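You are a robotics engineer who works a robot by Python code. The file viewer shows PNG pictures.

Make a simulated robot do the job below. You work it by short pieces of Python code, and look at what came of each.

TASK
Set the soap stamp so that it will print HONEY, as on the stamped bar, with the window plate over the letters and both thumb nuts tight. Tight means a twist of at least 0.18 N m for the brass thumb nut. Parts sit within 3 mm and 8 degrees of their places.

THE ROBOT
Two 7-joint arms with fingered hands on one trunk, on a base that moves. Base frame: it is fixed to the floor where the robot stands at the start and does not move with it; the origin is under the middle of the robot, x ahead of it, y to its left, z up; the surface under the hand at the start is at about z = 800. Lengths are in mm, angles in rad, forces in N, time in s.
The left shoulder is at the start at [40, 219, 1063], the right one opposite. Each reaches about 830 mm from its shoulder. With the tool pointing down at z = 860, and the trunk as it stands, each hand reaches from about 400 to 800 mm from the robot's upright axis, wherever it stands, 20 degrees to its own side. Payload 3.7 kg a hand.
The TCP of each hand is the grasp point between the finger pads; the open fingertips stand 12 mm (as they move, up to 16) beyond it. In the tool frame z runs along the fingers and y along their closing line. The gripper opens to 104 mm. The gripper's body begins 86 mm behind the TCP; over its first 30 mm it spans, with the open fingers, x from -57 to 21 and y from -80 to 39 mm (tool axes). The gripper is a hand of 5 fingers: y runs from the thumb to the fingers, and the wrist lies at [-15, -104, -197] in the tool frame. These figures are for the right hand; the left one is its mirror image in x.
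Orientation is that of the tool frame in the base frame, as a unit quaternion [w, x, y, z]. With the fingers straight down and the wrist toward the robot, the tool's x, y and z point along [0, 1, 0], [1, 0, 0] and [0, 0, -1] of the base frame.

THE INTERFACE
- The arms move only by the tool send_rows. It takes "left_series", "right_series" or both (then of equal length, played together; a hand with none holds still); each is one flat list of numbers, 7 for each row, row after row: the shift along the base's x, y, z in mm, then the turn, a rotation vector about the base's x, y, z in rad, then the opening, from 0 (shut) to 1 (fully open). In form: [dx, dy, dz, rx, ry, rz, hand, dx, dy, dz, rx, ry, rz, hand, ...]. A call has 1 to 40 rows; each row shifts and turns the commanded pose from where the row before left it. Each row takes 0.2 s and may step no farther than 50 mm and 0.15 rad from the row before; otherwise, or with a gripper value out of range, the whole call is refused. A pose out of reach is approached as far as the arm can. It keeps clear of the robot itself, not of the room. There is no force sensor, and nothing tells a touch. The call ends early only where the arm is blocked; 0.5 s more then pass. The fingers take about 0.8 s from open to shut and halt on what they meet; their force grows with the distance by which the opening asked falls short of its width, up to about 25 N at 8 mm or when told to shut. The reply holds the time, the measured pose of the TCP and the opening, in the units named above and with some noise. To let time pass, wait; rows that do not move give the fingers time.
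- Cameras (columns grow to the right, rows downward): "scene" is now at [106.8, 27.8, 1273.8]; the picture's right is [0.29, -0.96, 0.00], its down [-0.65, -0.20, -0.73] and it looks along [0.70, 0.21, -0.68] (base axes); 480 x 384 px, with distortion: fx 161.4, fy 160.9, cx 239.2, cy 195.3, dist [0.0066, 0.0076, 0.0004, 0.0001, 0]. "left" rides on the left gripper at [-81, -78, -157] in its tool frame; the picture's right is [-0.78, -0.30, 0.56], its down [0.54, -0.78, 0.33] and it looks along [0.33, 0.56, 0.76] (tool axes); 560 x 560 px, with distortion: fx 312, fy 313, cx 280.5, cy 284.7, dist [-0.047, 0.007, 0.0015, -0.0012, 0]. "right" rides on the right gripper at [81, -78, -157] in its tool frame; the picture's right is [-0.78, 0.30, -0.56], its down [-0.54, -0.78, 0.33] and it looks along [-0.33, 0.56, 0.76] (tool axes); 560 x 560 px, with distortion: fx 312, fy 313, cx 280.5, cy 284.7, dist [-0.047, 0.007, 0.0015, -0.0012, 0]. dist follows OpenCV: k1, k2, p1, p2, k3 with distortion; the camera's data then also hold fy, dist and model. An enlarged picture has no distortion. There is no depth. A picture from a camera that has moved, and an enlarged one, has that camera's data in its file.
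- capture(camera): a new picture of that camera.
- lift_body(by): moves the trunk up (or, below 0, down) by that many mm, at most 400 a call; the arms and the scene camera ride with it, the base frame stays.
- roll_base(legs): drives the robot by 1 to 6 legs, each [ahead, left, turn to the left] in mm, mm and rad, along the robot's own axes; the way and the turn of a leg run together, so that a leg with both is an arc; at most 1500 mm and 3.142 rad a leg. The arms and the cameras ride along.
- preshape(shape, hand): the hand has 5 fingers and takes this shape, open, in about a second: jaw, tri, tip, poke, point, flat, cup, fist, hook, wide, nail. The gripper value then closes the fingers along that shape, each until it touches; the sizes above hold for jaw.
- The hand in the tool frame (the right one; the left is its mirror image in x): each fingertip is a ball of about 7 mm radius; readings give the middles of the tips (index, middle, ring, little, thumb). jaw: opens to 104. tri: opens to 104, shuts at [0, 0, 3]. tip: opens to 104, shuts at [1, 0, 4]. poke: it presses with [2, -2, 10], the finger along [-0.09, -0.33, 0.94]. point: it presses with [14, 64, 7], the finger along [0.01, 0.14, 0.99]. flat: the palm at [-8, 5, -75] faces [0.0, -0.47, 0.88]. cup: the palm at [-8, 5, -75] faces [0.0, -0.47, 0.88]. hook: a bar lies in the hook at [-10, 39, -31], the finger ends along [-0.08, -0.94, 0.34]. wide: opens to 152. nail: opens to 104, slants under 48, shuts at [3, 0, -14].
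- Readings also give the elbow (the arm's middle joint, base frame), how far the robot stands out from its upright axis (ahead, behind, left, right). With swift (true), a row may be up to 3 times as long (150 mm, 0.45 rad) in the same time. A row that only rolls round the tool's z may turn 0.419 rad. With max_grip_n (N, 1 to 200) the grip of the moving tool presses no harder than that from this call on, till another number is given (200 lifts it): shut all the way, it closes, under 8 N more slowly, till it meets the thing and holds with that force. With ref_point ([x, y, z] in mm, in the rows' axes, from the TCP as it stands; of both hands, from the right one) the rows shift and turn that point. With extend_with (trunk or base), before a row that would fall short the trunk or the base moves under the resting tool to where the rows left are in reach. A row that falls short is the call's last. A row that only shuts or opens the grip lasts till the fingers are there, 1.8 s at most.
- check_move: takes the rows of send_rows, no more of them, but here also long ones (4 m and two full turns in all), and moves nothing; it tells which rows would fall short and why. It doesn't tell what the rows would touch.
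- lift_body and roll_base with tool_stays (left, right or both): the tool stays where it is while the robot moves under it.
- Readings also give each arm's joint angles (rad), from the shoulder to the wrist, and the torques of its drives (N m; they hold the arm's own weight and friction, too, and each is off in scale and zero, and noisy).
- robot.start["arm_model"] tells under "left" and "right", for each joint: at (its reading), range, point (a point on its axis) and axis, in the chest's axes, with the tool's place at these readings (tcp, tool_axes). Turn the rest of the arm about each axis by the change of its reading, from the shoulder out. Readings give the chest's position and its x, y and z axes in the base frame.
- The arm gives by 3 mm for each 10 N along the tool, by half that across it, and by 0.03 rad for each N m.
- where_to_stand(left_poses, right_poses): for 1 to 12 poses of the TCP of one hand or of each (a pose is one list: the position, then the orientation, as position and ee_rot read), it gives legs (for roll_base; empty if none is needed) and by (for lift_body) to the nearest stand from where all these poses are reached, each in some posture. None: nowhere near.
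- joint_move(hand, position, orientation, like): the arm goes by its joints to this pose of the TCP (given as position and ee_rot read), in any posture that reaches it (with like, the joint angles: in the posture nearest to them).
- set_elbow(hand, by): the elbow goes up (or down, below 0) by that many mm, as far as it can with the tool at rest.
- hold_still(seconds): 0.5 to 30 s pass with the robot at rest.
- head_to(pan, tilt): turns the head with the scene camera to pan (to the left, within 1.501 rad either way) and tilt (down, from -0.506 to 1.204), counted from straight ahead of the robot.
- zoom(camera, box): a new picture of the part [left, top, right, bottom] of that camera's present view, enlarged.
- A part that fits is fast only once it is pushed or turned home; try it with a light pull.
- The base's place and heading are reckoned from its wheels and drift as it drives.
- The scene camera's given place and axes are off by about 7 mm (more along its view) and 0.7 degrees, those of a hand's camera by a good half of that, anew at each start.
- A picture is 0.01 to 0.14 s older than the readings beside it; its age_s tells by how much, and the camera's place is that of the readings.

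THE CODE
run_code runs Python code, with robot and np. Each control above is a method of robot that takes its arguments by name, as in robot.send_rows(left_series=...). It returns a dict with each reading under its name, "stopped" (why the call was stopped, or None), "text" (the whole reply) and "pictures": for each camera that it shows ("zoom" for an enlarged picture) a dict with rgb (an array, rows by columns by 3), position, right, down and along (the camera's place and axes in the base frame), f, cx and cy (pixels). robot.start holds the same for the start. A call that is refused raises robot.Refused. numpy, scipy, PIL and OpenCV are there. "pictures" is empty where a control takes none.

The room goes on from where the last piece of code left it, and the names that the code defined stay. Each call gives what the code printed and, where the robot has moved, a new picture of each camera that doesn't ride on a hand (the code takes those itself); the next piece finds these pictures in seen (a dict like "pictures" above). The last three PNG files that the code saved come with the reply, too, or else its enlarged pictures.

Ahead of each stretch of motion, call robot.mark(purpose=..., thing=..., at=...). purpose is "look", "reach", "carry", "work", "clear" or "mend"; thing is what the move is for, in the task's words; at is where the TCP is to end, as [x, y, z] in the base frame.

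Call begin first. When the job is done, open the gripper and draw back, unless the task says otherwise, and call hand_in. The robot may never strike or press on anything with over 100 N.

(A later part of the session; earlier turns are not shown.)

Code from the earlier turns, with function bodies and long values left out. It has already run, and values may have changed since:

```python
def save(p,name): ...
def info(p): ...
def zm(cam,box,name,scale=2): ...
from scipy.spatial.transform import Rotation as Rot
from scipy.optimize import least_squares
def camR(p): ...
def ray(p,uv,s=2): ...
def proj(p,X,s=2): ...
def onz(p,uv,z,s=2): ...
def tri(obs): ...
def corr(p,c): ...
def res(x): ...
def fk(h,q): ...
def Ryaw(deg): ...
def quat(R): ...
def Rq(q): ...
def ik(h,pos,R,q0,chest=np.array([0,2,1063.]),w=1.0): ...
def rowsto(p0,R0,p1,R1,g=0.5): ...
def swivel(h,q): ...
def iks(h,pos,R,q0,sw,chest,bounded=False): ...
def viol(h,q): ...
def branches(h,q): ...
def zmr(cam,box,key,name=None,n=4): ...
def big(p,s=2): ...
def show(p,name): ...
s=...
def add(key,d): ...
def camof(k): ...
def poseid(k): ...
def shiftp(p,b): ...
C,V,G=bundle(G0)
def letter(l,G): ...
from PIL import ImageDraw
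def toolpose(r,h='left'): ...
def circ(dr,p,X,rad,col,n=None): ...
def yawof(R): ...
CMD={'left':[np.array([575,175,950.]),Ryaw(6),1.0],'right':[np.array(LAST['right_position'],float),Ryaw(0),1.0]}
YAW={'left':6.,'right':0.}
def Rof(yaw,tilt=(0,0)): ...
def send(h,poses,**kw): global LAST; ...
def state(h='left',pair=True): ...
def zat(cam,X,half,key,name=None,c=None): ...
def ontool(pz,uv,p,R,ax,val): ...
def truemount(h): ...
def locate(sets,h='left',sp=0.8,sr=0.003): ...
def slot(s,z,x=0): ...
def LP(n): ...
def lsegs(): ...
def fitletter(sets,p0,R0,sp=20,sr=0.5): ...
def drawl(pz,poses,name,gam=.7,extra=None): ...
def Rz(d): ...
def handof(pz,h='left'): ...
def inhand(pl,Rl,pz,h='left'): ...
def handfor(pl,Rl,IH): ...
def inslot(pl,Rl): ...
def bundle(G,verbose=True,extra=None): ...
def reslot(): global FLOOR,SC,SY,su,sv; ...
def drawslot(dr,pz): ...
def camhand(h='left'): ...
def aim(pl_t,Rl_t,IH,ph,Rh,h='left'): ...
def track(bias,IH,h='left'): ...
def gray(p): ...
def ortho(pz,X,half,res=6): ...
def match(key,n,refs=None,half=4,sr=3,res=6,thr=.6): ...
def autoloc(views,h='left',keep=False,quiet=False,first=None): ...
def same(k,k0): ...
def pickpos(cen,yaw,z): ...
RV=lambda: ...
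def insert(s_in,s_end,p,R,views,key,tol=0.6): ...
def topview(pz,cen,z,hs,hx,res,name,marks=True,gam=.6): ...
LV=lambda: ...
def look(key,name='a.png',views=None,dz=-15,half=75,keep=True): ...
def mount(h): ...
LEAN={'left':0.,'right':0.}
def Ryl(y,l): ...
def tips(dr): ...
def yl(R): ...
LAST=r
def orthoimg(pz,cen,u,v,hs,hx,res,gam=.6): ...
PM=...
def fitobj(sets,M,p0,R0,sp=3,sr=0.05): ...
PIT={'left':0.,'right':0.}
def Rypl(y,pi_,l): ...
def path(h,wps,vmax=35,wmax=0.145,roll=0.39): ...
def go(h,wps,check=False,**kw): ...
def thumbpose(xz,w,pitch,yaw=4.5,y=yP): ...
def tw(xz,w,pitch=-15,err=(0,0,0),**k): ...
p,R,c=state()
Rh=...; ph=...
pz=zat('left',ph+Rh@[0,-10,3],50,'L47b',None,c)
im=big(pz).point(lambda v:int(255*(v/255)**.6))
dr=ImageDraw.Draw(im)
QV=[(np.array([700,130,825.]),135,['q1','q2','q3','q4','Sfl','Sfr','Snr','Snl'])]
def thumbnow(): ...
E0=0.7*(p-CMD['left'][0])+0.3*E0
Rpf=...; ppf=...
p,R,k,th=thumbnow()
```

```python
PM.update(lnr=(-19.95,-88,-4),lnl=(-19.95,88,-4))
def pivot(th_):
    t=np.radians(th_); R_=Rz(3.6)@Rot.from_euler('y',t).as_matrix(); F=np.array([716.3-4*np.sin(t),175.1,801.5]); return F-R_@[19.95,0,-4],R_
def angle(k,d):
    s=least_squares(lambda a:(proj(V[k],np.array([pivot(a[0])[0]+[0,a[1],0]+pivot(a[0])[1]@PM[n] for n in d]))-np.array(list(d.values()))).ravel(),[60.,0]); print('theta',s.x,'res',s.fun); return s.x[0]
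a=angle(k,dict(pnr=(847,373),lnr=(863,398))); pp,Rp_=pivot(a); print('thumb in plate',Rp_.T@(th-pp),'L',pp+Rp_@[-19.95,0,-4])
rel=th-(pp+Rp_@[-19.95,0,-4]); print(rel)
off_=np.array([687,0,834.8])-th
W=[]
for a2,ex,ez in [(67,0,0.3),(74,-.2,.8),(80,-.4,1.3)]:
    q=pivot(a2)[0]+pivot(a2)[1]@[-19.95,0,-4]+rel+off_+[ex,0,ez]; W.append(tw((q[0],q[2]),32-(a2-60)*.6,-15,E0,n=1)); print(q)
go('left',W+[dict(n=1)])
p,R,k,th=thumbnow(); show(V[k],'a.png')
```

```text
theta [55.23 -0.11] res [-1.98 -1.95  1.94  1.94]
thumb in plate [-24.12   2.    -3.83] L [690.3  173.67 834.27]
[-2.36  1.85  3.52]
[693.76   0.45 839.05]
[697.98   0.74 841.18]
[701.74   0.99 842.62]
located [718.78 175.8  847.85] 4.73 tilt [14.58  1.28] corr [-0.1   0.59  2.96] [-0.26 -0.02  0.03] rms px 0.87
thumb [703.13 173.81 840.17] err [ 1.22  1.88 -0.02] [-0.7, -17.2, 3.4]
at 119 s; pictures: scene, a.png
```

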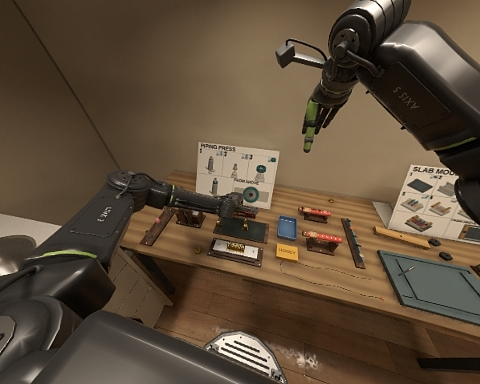

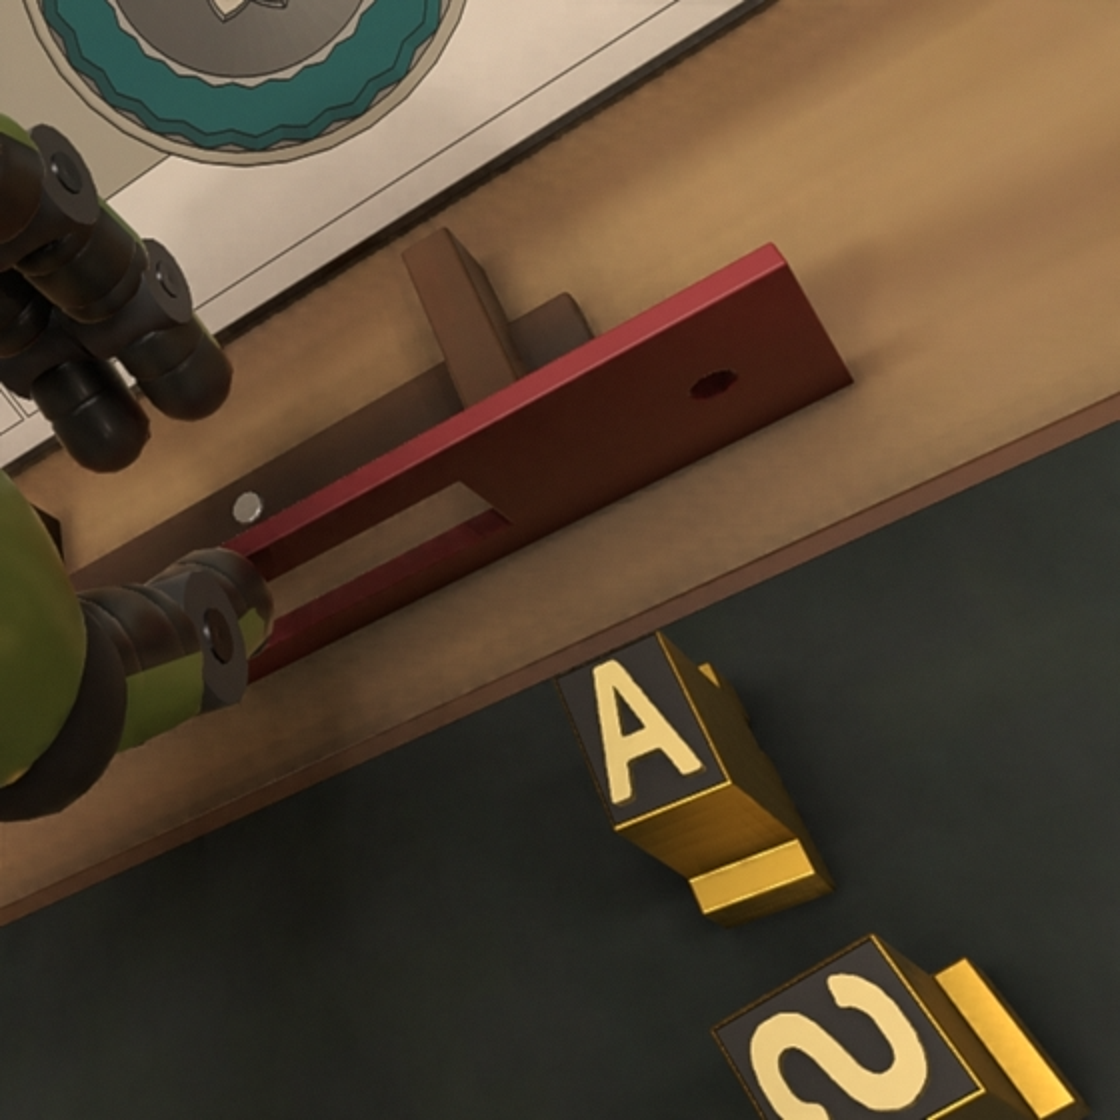

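```python
PM.update(lfr=(19.95,-88,-4))
a=angle(k,dict(pnr=(770,242),lnr=(785,264),lfr=(853,381)))
pp,Rp_=pivot(90); pp,Rp_=fitobj([(V[k],dict(pnr=(770,242),lnr=(785,264),lfr=(853,381)))],PM,pp,Rp_,sp=.7,sr=.01)
gp=pp+Rp_@[-14.2,0,-2]; print(gp)
Rg=Rypl(3.7,-4,0); E0=np.array([.7,1.4,1.2]); tg=gp-3.5*Rg[:,2]+0.3*Rg[:,1]-E0
go('left',[dict(p=tg+[1,0,5],pitch=-9,yaw=3.7,g=.19,n=1),dict(p=tg,pitch=-4,g=.16,n=1),dict(n=1)])
QV=[(np.array([700,130,825.]),135,['q3','q4','Sfl','Sfr','Snr','Snl'])]
p,R,k,th=thumbnow(); print([Rp_.T@(p+R@LAST['left_fingertips'][i]-pp) for i in (0,1,4)]); show(V[k],'a.png')
```

```text
theta [82.94 -0.13] res [-1.06 -1.    1.16  0.81  1.08  3.11]
obj at [715.85 175.07 820.81] ypr [ 2.98 82.81  0.09] rms 0.97 sd [0.82 0.13 1.04] [0.34 0.56 0.62]
[712.1  174.87 834.64]
Traceback (most recent call last):
  File "code82", line 9, in <module>
    p,R,k,th=thumbnow(); print([Rp_.T@(p+R@LAST['left_fingertips'][i]-pp) for i in (0,1,4)]); show(V[k],'a.png')
             ~~~~~~~~^^
  File "code79", line 7, in thumbnow
    p,R,ks=autoloc(QV,quiet=True); t=LAST['left_fingertips'][4]; print('thumb',p+R@t,'err',p-CMD['left'][0],t); return p,R,ks[0],p+R@t
           ~~~~~~~^^^^^^^^^^^^^^^
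  File "code31", line 36, in autoloc
    p,R=locate(good,h)
        ~~~~~~^^^^^^^^
  File "code19", line 13, in locate
    t,Rm=truemount(h); pz=V[sets[0][0]]; R=camR(pz)@Rm.T; p=pz['position']-R@t
                            ~~~~^^^
IndexError: list index out of range
at 120 s; pictures: scene, 379_zoom.png
```

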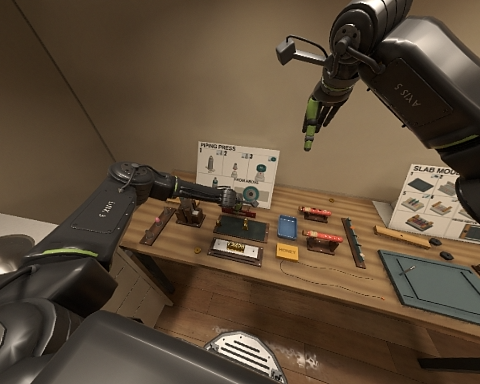

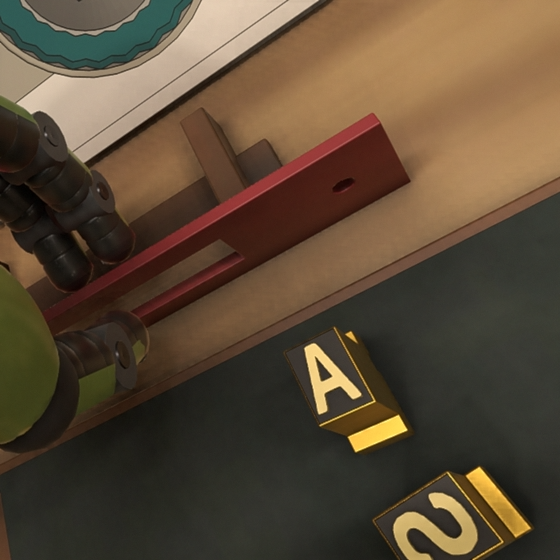

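```python
p,R,c=state(); print(LAST['left_fingertips']); zat('left',[700,150,825],150,'L50','a.png',c); print(proj(V['L50'],np.array([G[n] for n in ['q3','q4','Sfl','Sfr']])))
```

```text
left t 120.4 cmd [711.45 173.48 836.96] 3.7 | cam-derived [711.7  176.17 838.67] 3.78 tilt [ 3.97 -0.04] | read [713.2, 174.8, 837.5] w 18.2 tips [-8.6, 14.6, 2.8] [-0.8, -13.0, 2.3]
[[-8.6, 14.6, 2.8], [9.2, 14.2, 3.0], [24.7, -7.3, -57.1], [35.9, -8.9, -62.8], [-0.8, -13.0, 2.3]]
[[494.42 218.18]
 [532.62 192.18]
 [838.17 930.18]
 [975.57 845.23]]
at 120 s; pictures: a.png
```

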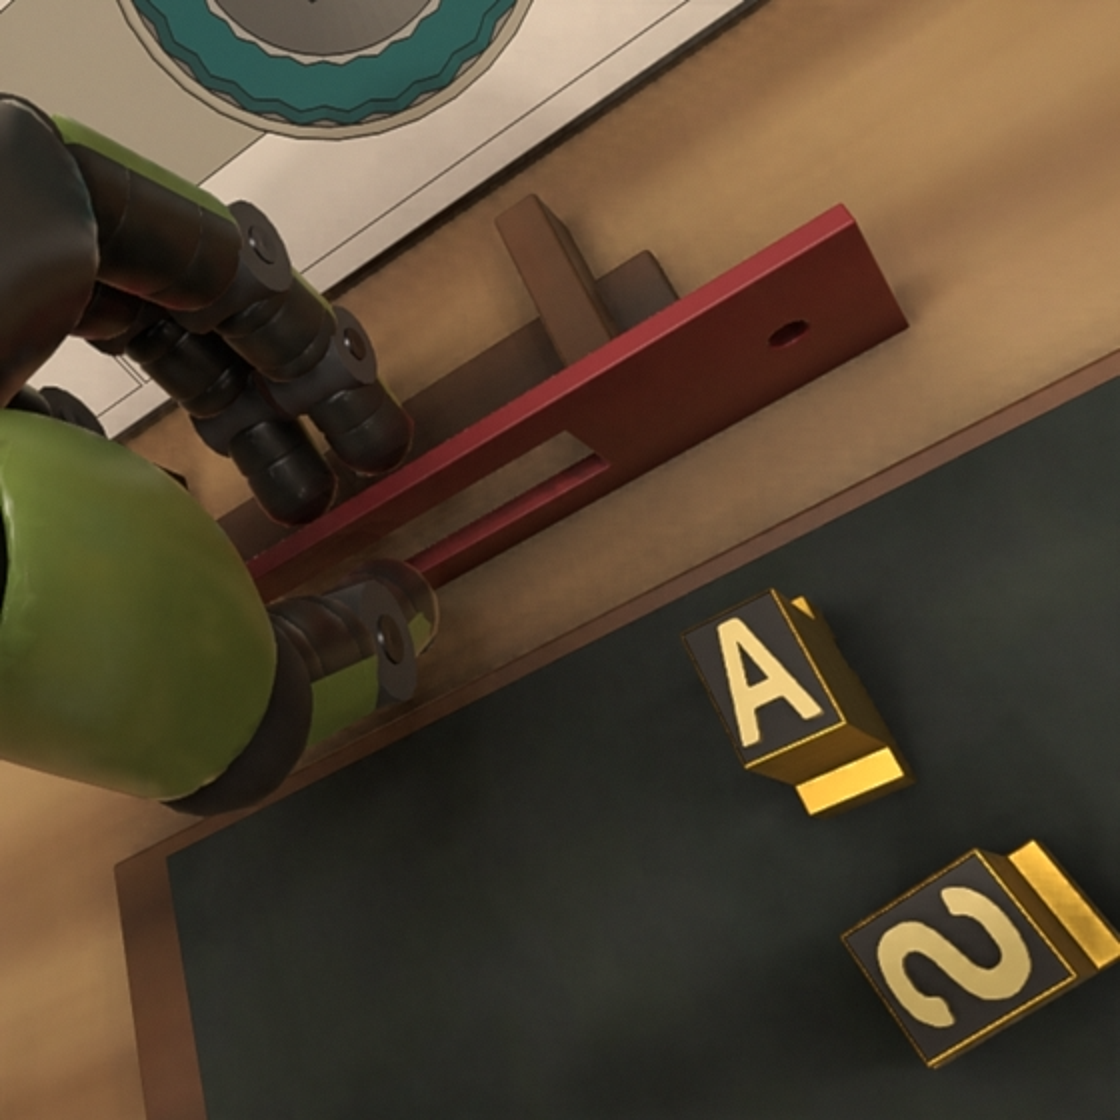

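```python
d=dict(q3=(494,219),q4=(532,193),Sfl=(841,936),Sfr=(977,849),Snr=(1073,977),Snl=(933,1066)); add('L50',d)
p,R=locate([('L50',d)])
a=angle('L50',dict(pnr=(843,203),lnr=(856,222),lfr=(908,326))); pp,Rp_=pivot(a)
tp=[Rp_.T@(p+R@LAST['left_fingertips'][i]-pp) for i in (0,1,4)]; print(tp)
mid=(tp[0]+tp[1])/4+tp[2]/2; corr_=Rp_@(np.array([-14.0,0,-2])-mid); print(corr_)
tg=CMD['left'][0]+corr_
go('left',[dict(p=tg,g=.11,n=1),dict(g=0.0,n=1)],max_grip_n=6)
p,R,c=state(); print(LAST['left_fingertips']); zat('left',p+[0,-25,-10],135,'L51','a.png',c)
go('left',[dict(p=tg+[-.7,0,4],n=1),dict(p=tg+[-1,0,10],n=1)])
p,R,c=state(); print(LAST['left_fingertips']); zat('left',p+[0,-25,-10],135,'L52','b.png',c)
```

```text
located [712.36 176.17 838.1 ] 3.76 tilt [ 3.96 -0.04] corr [ 0.17 -0.3   0.8 ] [0.   0.01 0.01] rms px 2.12
theta [89.69 -0.78] res [-1.91 -0.14  0.51  1.09  5.13  6.21]
[array([-14.82,  -7.51,  11.1 ]), array([-14.51,  10.29,  10.67]), array([-13.53,   0.21, -16.49])]
[ 0.85 -0.75 -0.09]
left t 122.1 cmd [712.31 172.73 836.86] 3.7 | cam-derived [712.67 174.95 839.63] 3.84 tilt [ 3.88 -0.04] | read [712.4, 174.6, 838.7] w 1.2 tips [-8.9, 6.1, 3.7] [-0.4, -9.3, 4.0]
[[-8.9, 6.1, 3.7], [8.2, 7.3, 3.9], [25.1, -6.8, -59.0], [35.9, -7.8, -65.7], [-0.4, -9.3, 4.0]]
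left t 122.9 cmd [711.31 172.73 846.86] 3.7 | cam-derived [711.34 173.61 848.86] 3.74 tilt [3.85 0.07] | read [712.2, 173.3, 848.6] w 1.3 tips [-8.9, 6.1, 3.7] [-0.4, -9.3, 4.0]
[[-8.9, 6.1, 3.7], [8.7, 7.1, 3.2], [24.6, -6.0, -63.8], [36.2, -7.3, -69.4], [-0.4, -9.3, 4.0]]
at 123 s; pictures: scene, a.png, b.png
```

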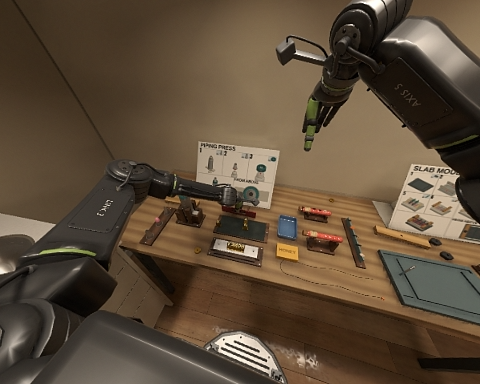

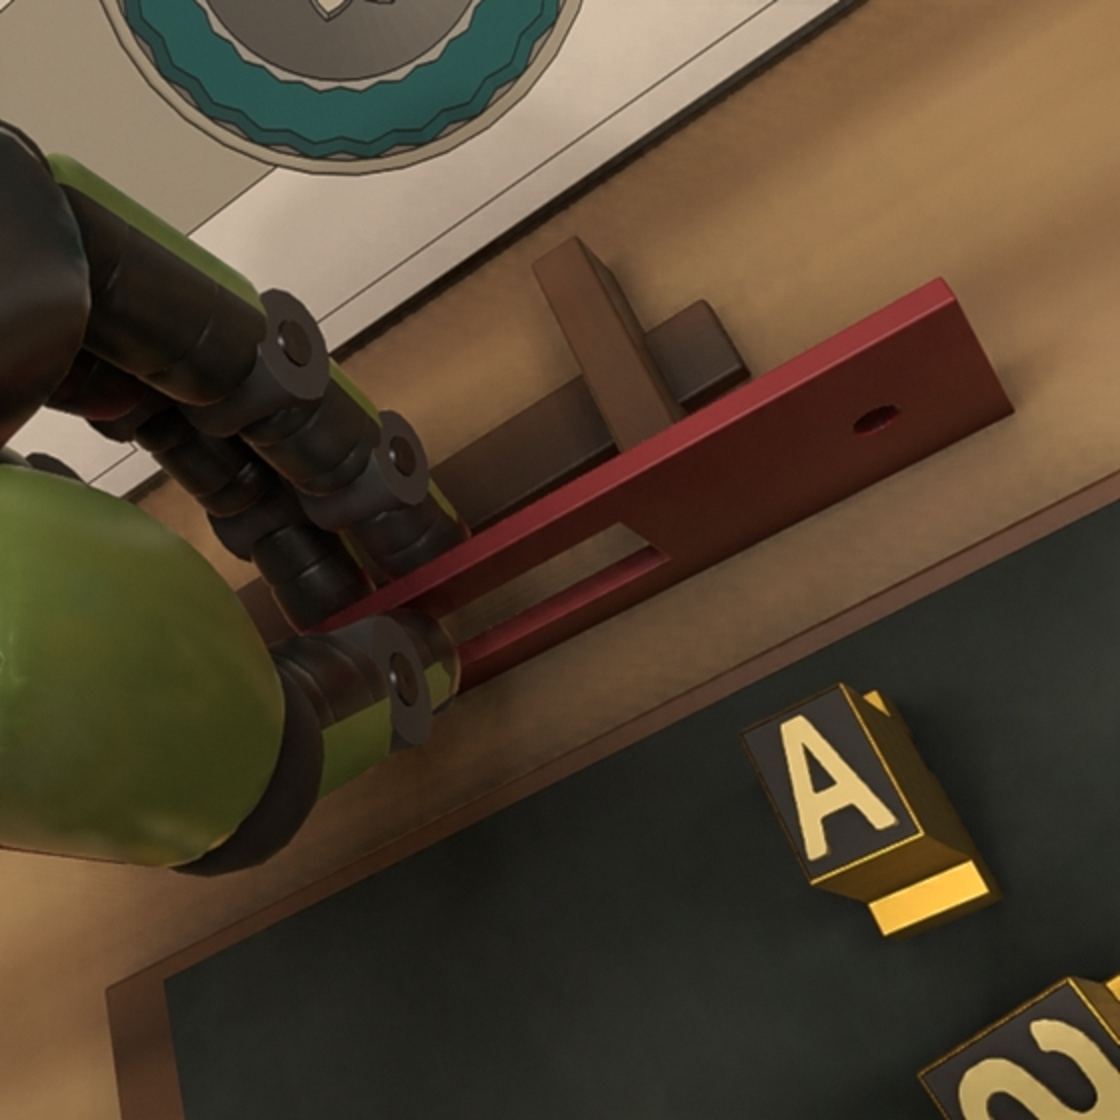

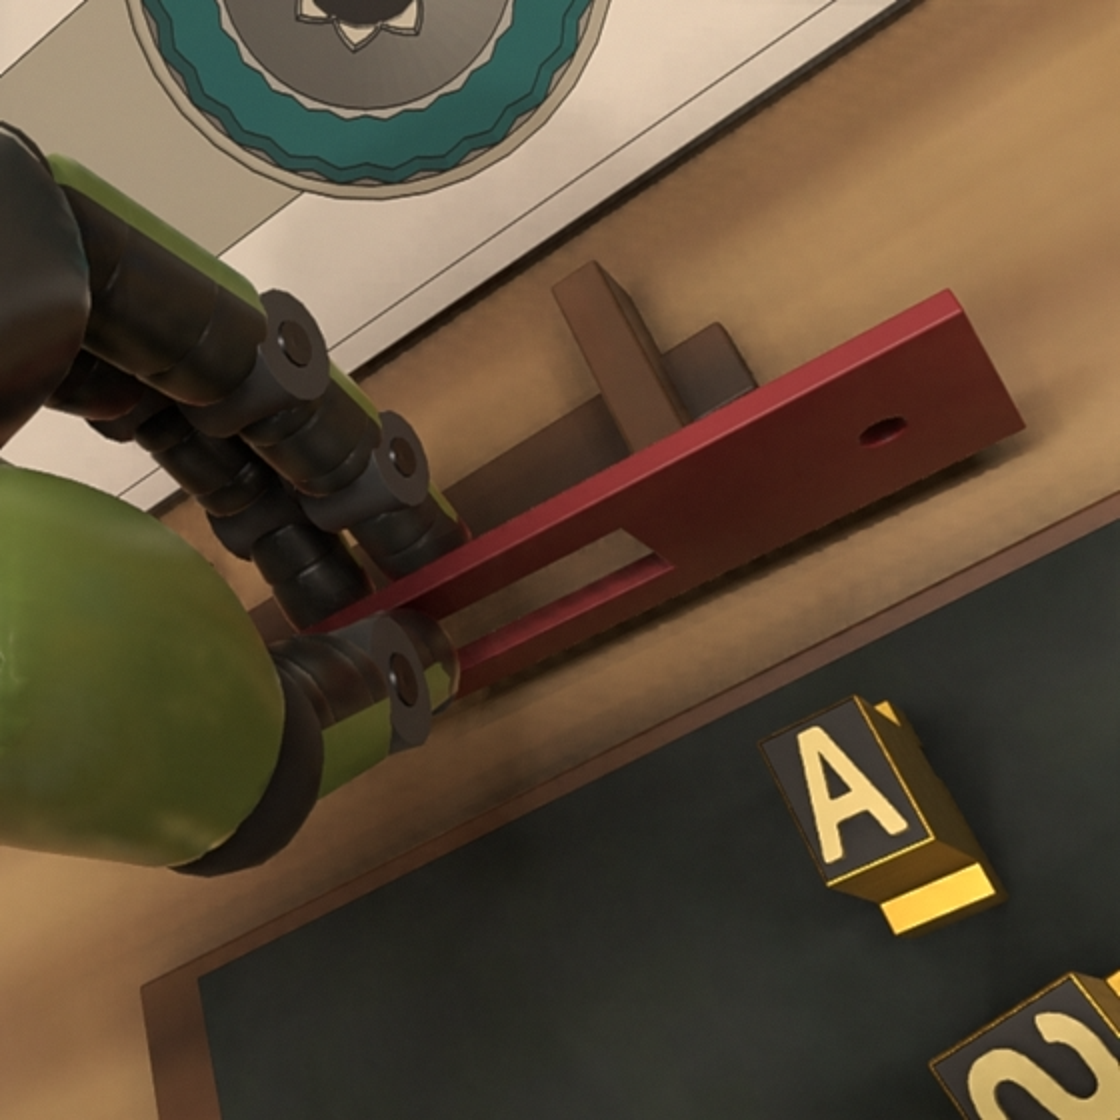

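```python
import inspect
p,R,cap=state('left')
print(p, R, CMD['left'], YAW,PIT,LEAN)
print({k:v for k,v in cap.items() if k not in ('pictures','text')})
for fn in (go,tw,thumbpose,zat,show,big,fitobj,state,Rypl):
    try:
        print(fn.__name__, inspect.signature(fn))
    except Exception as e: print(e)
from PIL import Image
Image.fromarray(cap['pictures']['left']['rgb']).resize((1120,1120),Image.LANCZOS).save('l.png')
s=robot.capture(camera='scene')
Image.fromarray(s['pictures']['scene']['rgb']).resize((1440,1152),Image.LANCZOS).save('s.png')
s=robot.capture(camera='right')
Image.fromarray(s['pictures']['right']['rgb']).resize((1120,1120),Image.LANCZOS).save('r.png')
print(PM)
```

```text
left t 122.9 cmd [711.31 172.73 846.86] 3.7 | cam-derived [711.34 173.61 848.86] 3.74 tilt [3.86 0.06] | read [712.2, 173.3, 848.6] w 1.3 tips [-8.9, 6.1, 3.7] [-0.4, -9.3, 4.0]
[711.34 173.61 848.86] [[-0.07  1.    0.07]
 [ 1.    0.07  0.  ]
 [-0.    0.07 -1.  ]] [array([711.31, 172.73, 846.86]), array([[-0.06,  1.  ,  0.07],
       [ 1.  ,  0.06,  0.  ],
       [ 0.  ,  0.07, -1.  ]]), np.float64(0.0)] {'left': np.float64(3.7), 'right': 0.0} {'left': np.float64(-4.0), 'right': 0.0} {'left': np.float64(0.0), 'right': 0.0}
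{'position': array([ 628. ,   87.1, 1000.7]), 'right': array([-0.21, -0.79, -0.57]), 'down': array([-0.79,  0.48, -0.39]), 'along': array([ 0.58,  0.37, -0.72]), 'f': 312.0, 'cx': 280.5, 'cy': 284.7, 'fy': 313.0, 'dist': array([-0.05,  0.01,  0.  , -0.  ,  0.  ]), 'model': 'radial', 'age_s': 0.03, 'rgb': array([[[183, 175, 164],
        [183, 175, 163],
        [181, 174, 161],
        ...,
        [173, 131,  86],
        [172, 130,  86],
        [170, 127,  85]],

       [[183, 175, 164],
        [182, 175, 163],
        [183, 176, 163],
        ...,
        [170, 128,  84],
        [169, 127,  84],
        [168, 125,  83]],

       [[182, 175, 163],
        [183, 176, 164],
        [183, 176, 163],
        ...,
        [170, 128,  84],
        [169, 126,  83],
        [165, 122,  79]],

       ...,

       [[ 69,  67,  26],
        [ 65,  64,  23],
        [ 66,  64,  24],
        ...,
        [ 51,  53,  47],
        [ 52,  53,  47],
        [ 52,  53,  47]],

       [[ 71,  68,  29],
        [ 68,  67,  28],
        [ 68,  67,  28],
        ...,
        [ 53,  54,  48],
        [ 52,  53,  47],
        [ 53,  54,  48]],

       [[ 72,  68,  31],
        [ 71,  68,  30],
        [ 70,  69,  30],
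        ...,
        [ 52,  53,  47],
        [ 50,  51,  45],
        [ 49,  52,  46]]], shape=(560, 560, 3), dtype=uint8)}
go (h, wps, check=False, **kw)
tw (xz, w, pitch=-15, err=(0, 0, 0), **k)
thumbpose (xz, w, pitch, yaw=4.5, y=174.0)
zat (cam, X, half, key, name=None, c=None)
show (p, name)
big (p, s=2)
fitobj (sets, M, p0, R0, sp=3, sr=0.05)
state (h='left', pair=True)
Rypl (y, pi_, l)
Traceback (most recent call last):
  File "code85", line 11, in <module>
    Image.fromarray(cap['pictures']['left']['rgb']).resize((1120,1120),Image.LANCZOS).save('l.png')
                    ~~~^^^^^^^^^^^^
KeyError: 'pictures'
at 123 s; pictures: none, as the robot has not moved
```

```python
from PIL import Image
Image.fromarray(cap['rgb']).resize((1120,1120),Image.LANCZOS).save('l.png')
s=robot.capture(camera='scene')
Image.fromarray(s['pictures']['scene']['rgb']).resize((1440,1152),Image.LANCZOS).save('s.png')
s=robot.capture(camera='right')
Image.fromarray(s['pictures']['right']['rgb']).resize((1120,1120),Image.LANCZOS).save('r.png')
print(PM)
print({k:np.round(v,1) for k,v in G.items()})
print(s['text'])
```

```text
{'pfr': (19.95, -88, 0), 'pnr': (-19.95, -88, 0), 'wfr': (10.15, -36.1, 0), 'wnr': (-9.85, -36.1, 0), 'wfl': (10.15, 36.1, 0), 'wnl': (-9.85, 36.1, 0), 'phr': (0.35, -72.2, 0), 'phl': (0.35, 72.2, 0), 'pfl': (19.95, 88, 0), 'pnl': (-19.95, 88, 0), 'lnr': (-19.95, -88, -4), 'lnl': (-19.95, 88, -4), 'lfr': (19.95, -88, -4)}
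Traceback (most recent call last):
  File "code86", line 9, in <module>
    print({k:np.round(v,1) for k,v in G.items()})
             ~~~~~~~~^^^^^
TypeError: unsupported operand type(s) for *: 'NoneType' and 'float'
at 123 s; pictures: l.png, s.png, r.png
```

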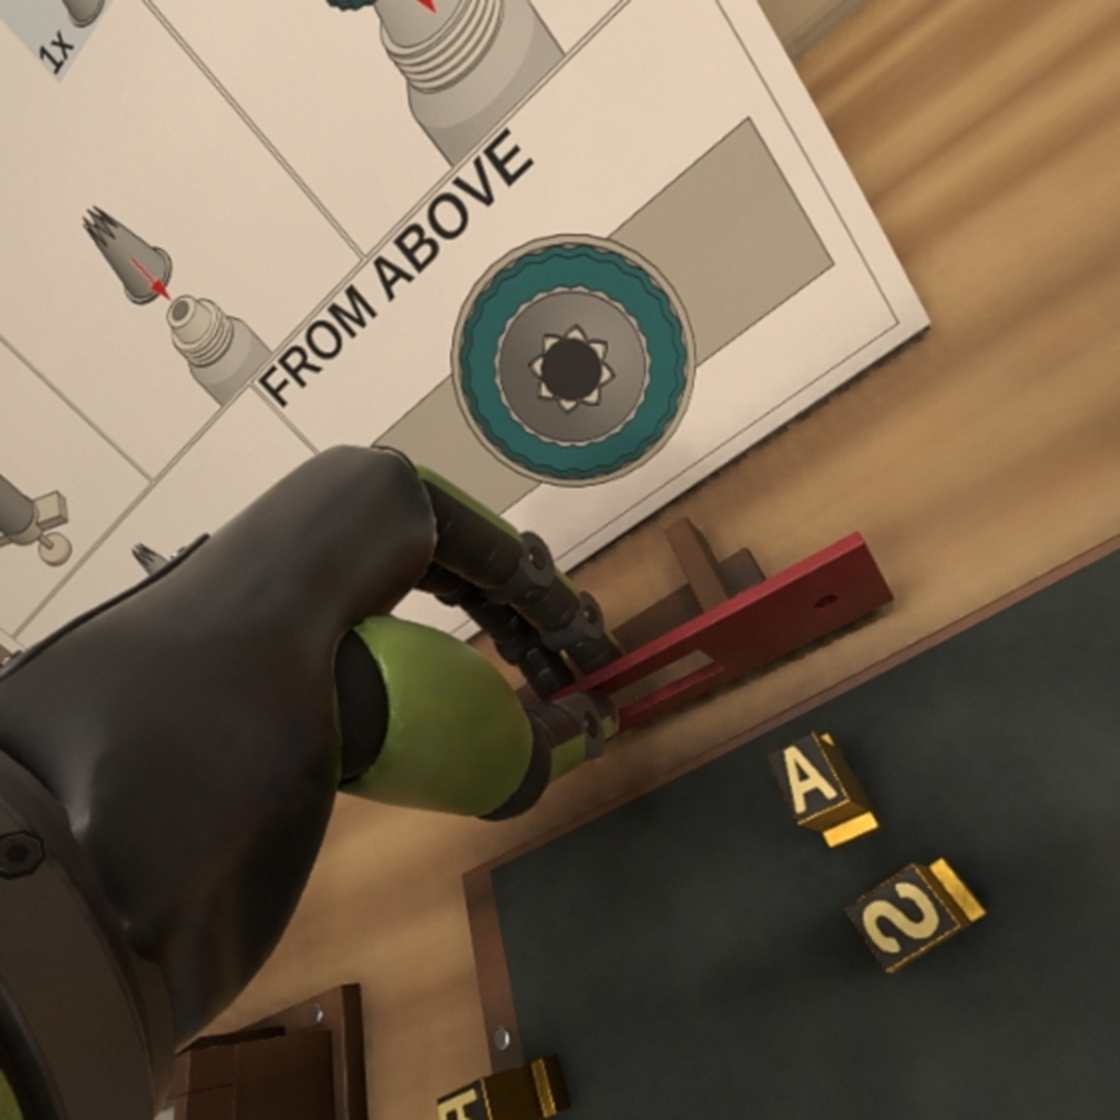

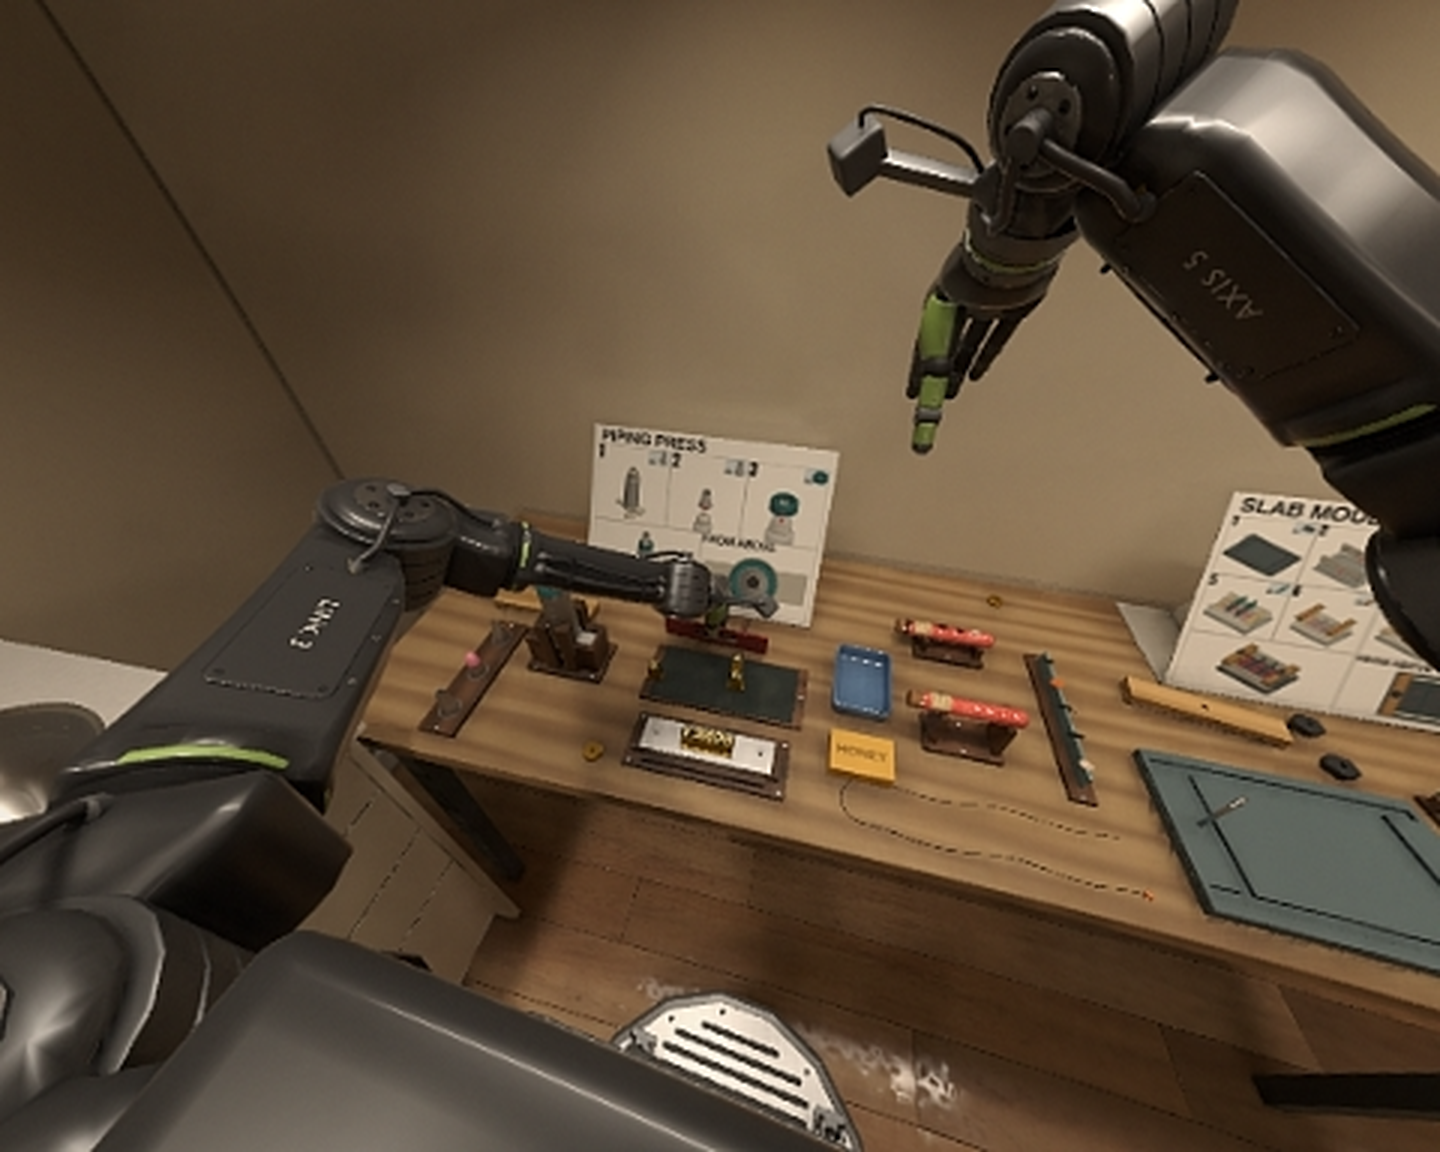

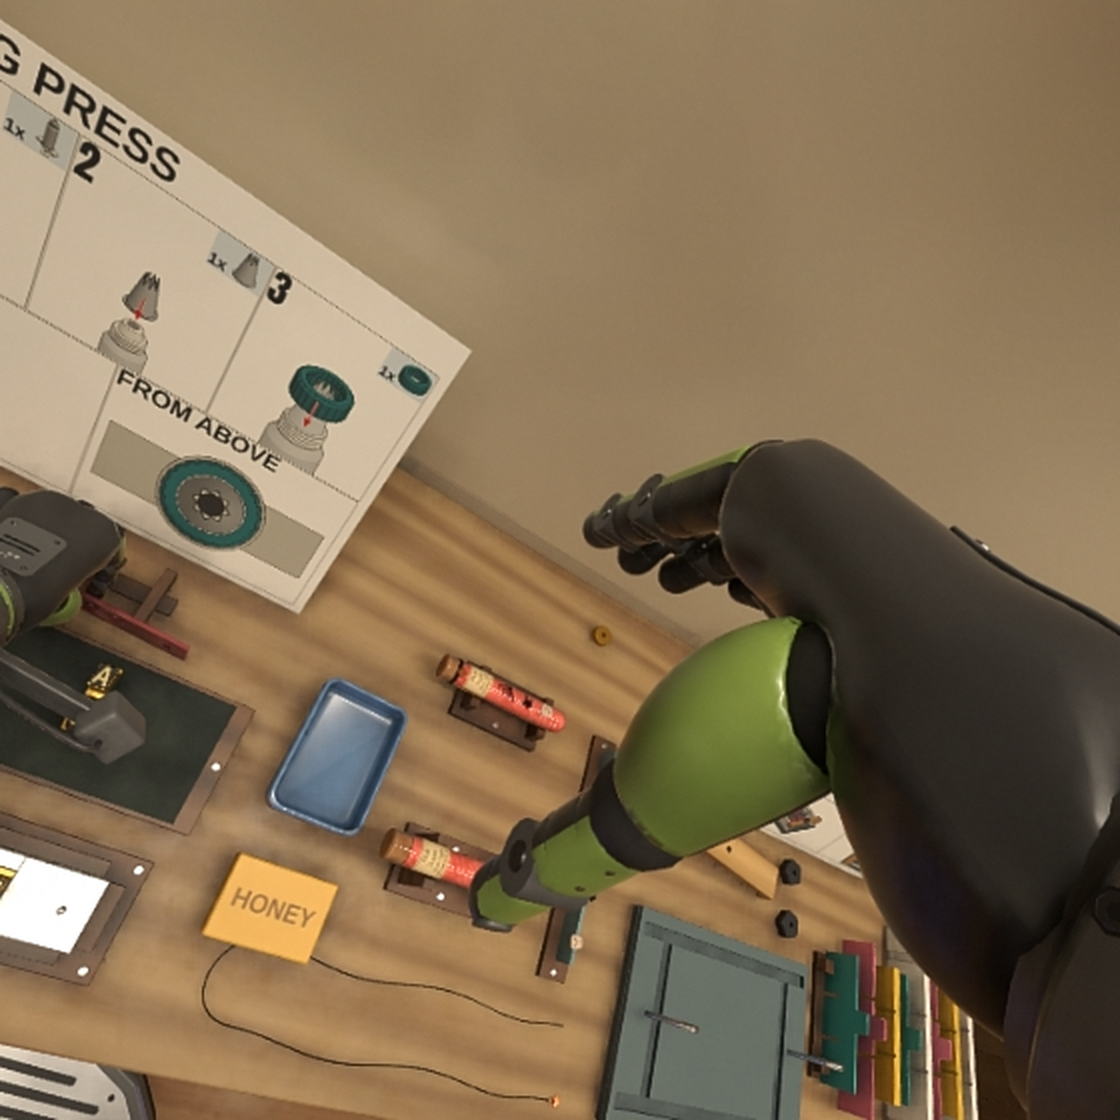

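```python
print({k:np.round(v,1).tolist() for k,v in G.items() if v is not None})
v=zat('left',np.array([714,125,830.]),130,'L53','l53.png')
print(V['L53'].keys())
print(LAST['text'])
print(thumbpose((740,840),4,-15))
print(tw((740,840),4,-15))
```

```text
{'Hfl': [665.6, 87.6, 840.7], 'Hfr': [665.4, 74.3, 840.7], 'Hnr': [647.9, 74.8, 840.7], 'Hnl': [648.2, 87.8, 840.7], 'Efl': [655.0, 50.7, 840.7], 'Efr': [650.1, 38.4, 840.7], 'Enr': [633.9, 44.9, 840.7], 'Enl': [638.7, 57.1, 840.7], 'Hbl': [644.1, 87.9, 811.2], 'Hbr': [644.0, 74.5, 811.5], 'riv': [647.4, 17.5, 810.1], 'Nfl': [647.5, 199.2, 840.5], 'Nfr': [649.2, 181.8, 840.7], 'Nnr': [636.2, 180.3, 840.7], 'Nnl': [634.3, 197.6, 840.7], 'Ofl': [617.1, 211.3, 840.7], 'Ofr': [619.6, 198.3, 840.6], 'Onr': [602.6, 195.0, 840.7], 'Yfl': [661.8, 245.2, 840.7], 'Yfr': [663.7, 232.3, 840.6], 'Ynr': [646.2, 230.1, 840.8], 'hfl': [536.1, 218.4, 831.6], 'hnl': [490.9, 215.6, 831.7], 'hfr': [547.9, 39.5, 831.8], 'hnr': [502.9, 36.2, 831.7], 'sfl': [530.7, 163.3, 831.8], 'snl': [503.2, 161.4, 831.8], 'sfr': [535.5, 93.4, 831.7], 'snr': [508.0, 91.6, 831.7], 'rfl': [546.8, 233.8, 810.1], 'rnl': [478.7, 229.2, 810.1], 'rfr': [560.5, 26.0, 810.1], 'rnr': [492.4, 21.3, 810.1], 'nut1': [473.7, 279.8, 813.9], 'pfl': [755.5, 276.5, 821.2], 'pnl': [715.9, 273.8, 821.2], 'pfr': [767.1, 100.9, 821.2], 'pnr': [727.2, 98.3, 821.2], 'phl': [737.1, 259.7, 821.3], 'phr': [746.7, 115.5, 821.3], 'wfl': [749.2, 224.1, 821.2], 'wnl': [729.6, 222.5, 821.2], 'wfr': [753.6, 152.0, 821.3], 'wnr': [734.9, 150.7, 821.2], 'mfr': [696.8, 28.8, 810.5], 'mnr': [597.4, 22.3, 810.4], 'mnl': [582.5, 241.6, 810.4], 'Onl': [599.9, 207.7, 840.7], 'Ynl': [644.4, 242.8, 840.8], 'Rfl': [619.5, 251.1, 841.3], 'Rfr': [622.2, 233.5, 841.3], 'Rnr': [609.4, 231.6, 841.3], 'Rnl':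 [606.4, 248.8, 841.3], 'efr': [544.4, 93.7, 831.8], 'enr': [499.1, 90.6, 831.8], 'efl': [539.9, 164.4, 831.7], 'enl': [494.4, 161.3, 831.9], 'ytfl': [584.6, 183.4, 824.8], 'ytnl': [585.4, 165.8, 824.9], 'ysnl': [565.2, 164.7, 816.8], 'yonl': [565.3, 160.9, 816.8], 'ybnl': [558.3, 160.5, 814.0], 'ytnr': [590.4, 166.0, 812.9], 'yonr': [570.4, 161.1, 804.5], 'ybnr': [563.1, 160.2, 802.9], 'ysfl': [564.3, 182.3, 816.8], 'yofl': [564.2, 186.2, 816.9], 'ybfl': [557.0, 185.9, 814.4], 'yofr': [569.2, 186.8, 805.4], 'ytfr': [589.8, 183.7, 813.7], 'ysnr': [570.2, 165.1, 805.3], 'q1': [719.8, 137.4, 817.8], 'q2': [720.0, 128.5, 817.8], 'q3': [770.3, 140.2, 817.8], 'q4': [770.9, 131.2, 817.8], 'Sfl': [639.2, 127.0, 840.8], 'Sfr': [643.1, 109.8, 840.8], 'Snr': [630.8, 106.8, 840.8], 'Snl': [626.5, 123.8, 840.8]}
dict_keys(['position', 'right', 'down', 'along', 'f', 'cx', 'cy', 'age_s', 'rgb', 'sd', 'cam'])
t: 122.9
left_position: [712.2, 173.3, 848.6]
left_ee_rot: [0.025, 0.683, 0.73, 0.023]
left_gripper_width: 1.3
left_shape: tri
left_fingertips: [[-8.9, 6.1, 3.7], [8.7, 7.1, 3.2], [24.6, -6.0, -63.8], [36.2, -7.3, -69.4], [-0.4, -9.3, 4.0]]
left_joint angles: [1.513, 0.543, -2.073, 1.449, 0.716, -0.792, 1.536]
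left_joint torques: [17.41, 0.22, 5.97, -0.95, -0.48, 0.1, -0.01]
left_elbow: [419.7, 369.1, 1192.3]
right_position: [656.4, -31.5, 1256.3]
right_ee_rot: [-0.001, 0.707, 0.707, -0.002]
right_gripper_width: 103.9
right_shape: jaw
right_fingertips: [[6.5, 57.9, 2.4], [-10.7, 58.5, 4.1], [-27.4, 58.9, -0.6], [-42.9, 56.6, -19.1], [0.4, -59.1, 2.4]]
right_joint angles: [1.822, 0.229, -1.117, 1.339, -2.04, 1.805, -2.176]
right_joint torques: [15.23, 0.59, 5.2, 0.24, -0.73, -0.32, 0.02]
right_elbow: [442.6, -271.0, 1303.1]
left joints allow a turn about the tool's z of: [0.524, -1.745]
trunk travel left (down, up): [-454.0, 17.0]
robot x, y, heading: [100.9, -1.0, -0.004]
stands out: [657.0, 304.0, 448.0, 349.0]
chest position: [105.3, 1.2, 1214.8]
chest axes: [[1.0, 0.0008, -0.0035], [-0.0008, 1.0, -0.0007], [0.0035, 0.0007, 1.0]]
head pan, tilt: [0.291, 0.745]
[748.73 174.69 845.97]
{'p': array([748.73, 174.69, 845.97]), 'g': 0.038461538461538464, 'pitch': -15, 'yaw': 4.5}
at 123 s; pictures: l53.png
```

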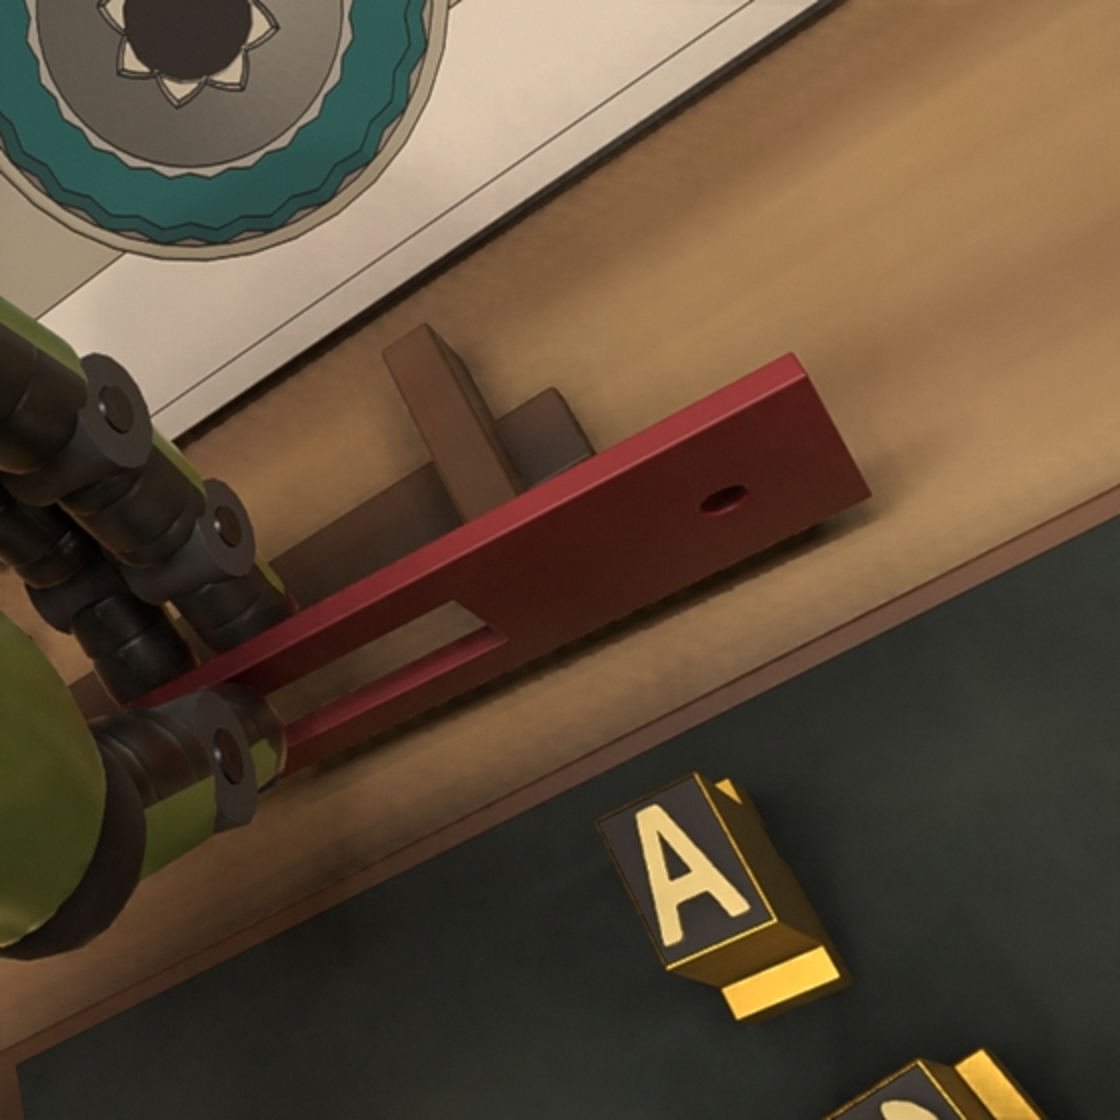

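```python
PM.update(dict(lhr=(0.35,-72.2,-4),lwnr=(-9.85,-36.1,-4),lwfr=(10.15,-36.1,-4)))
# plate frame: x -> far edge (now down), z -> top face (now +x)
Rp0=Rz(3.7)@np.array([[0,0,1],[0,1,0],[-1,0,0.]]) if True else None
print(Rz(3.7))
res=fitobj([(V['L53'],dict(pnr=(792,352),lnr=(807,375),lfr=(872,494),lhr=(724,500),lwnr=(456,601),lwfr=(508,640)))],PM,np.array([715,174.5,831.]),Rp0,3,0.05)
print(res)
zat('right',np.array([714,125,830.]),55,'R53','r53.png')
```

```text
[[ 1.   -0.06  0.  ]
 [ 0.06  1.    0.  ]
 [ 0.    0.    1.  ]]
obj at [712.2  172.62 831.49] ypr [-8.5  89.27 -9.39] rms 1.27 sd [0.45 0.12 1.01] [0.42 0.44 0.36]
(array([712.2 , 172.62, 831.49]), array([[ 0.01, -0.02,  1.  ],
       [-0.  ,  1.  ,  0.02],
       [-1.  , -0.  ,  0.01]]))
at 123 s; pictures: r53.png
```

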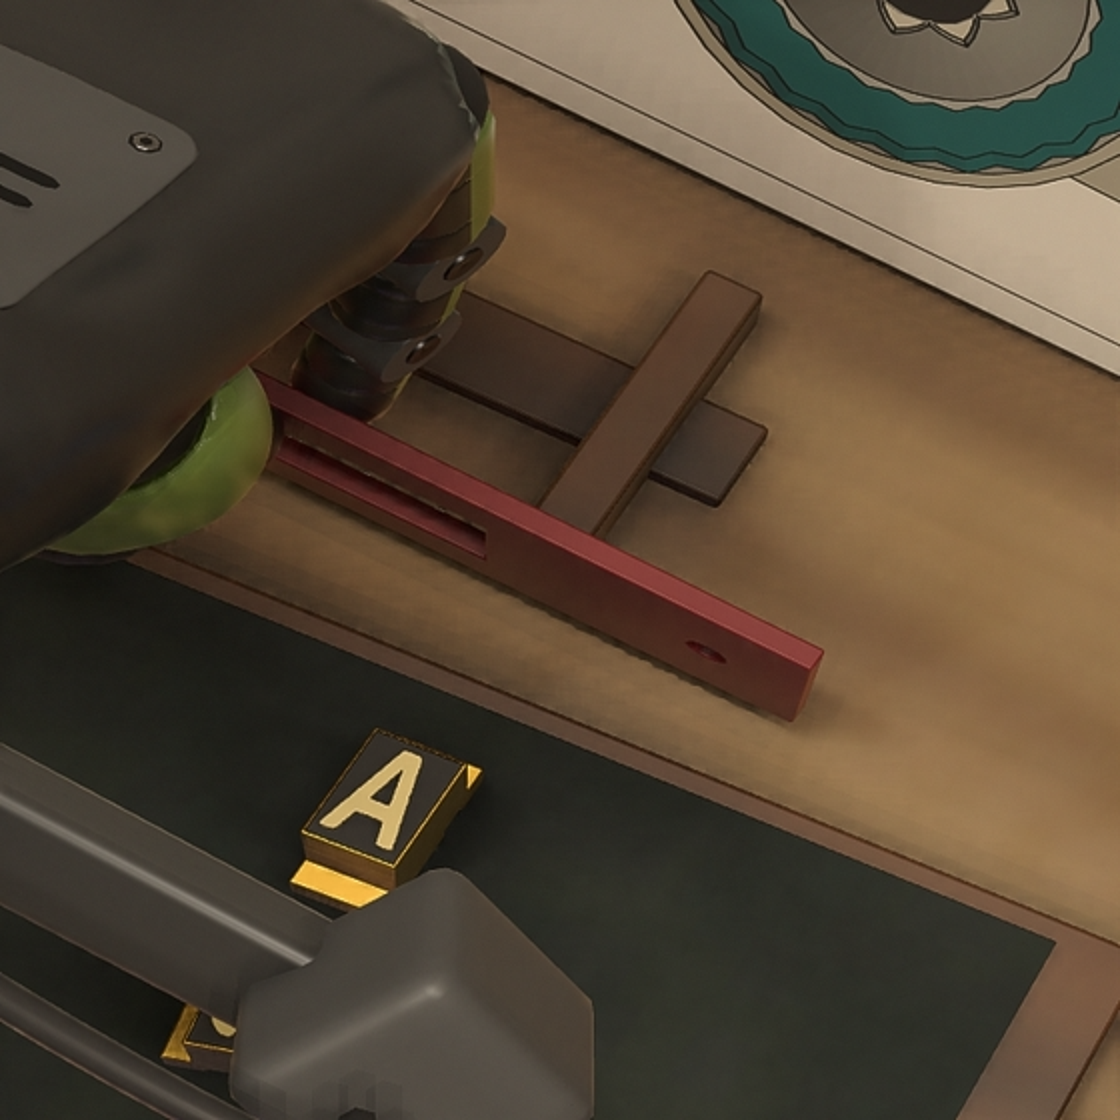

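```python
pp,Rp=res
ph,Rh=handof(V['L53'])
print(ph,Rh)
Ein=Rh.T@(pp+Rp@np.array([19.95,0,-4])-ph)   # lower, near-face edge (pivot) in the hand
print('pivot in hand',Ein, 'now', ph+Rh@Ein)
err=np.array([0.3,0.9,1.8])
def edgewp(X,yaw,pitch,**k):
    R=Rypl(yaw,pitch,0)
    return dict(p=np.array(X,float)-R@Ein-err,yaw=yaw,pitch=pitch,**k)
wps=[edgewp((709,173.5,825),4.2,-6,n=3),edgewp((733,176.5,825.5),5.2,-11,n=4),edgewp((757,180,822.5),6,-15,n=4),dict(n=1)]
for w in wps: print(w)
robot.mark(purpose='mend',thing='fallen window plate',at=[float(a) for a in wps[2]['p']])
r=go('left',wps,max_grip_n=6)
p,R,cap=state('left')
print(r['left_gripper_width'], 'pivot', p+R@Ein)
zat('left',np.array([745,135,835.]),130,'L54','l54.png')
zat('right',np.array([745,135,835.]),55,'R54','r54.png')
```

```text
[711.34 173.61 848.86] [[-0.07  1.    0.07]
 [ 1.    0.07  0.  ]
 [-0.    0.07 -1.  ]]
pivot in hand [-0.78 -5.45 37.08] now [708.45 172.52 811.5 ]
{'p': array([710.19, 173.49, 860.65]), 'yaw': 4.2, 'pitch': -6, 'n': 3}
{'p': array([730.91, 176.22, 861.14]), 'yaw': 5.2, 'pitch': -11, 'n': 4}
{'p': array([752.31, 179.42, 857.93]), 'yaw': 6, 'pitch': -15, 'n': 4}
{'n': 1}
left t 125.6 cmd [752.31 179.42 857.93] 6.0 | cam-derived [753.19 180.9  859.28] 6.09 tilt [14.78  1.62] | read [754.9, 180.0, 858.9] w 1.3 tips [-9.6, 4.8, 3.7] [-0.4, -9.3, 4.0]
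1.3 pivot [757.6  180.61 822.05]
at 126 s; pictures: scene, l54.png, r54.png
```

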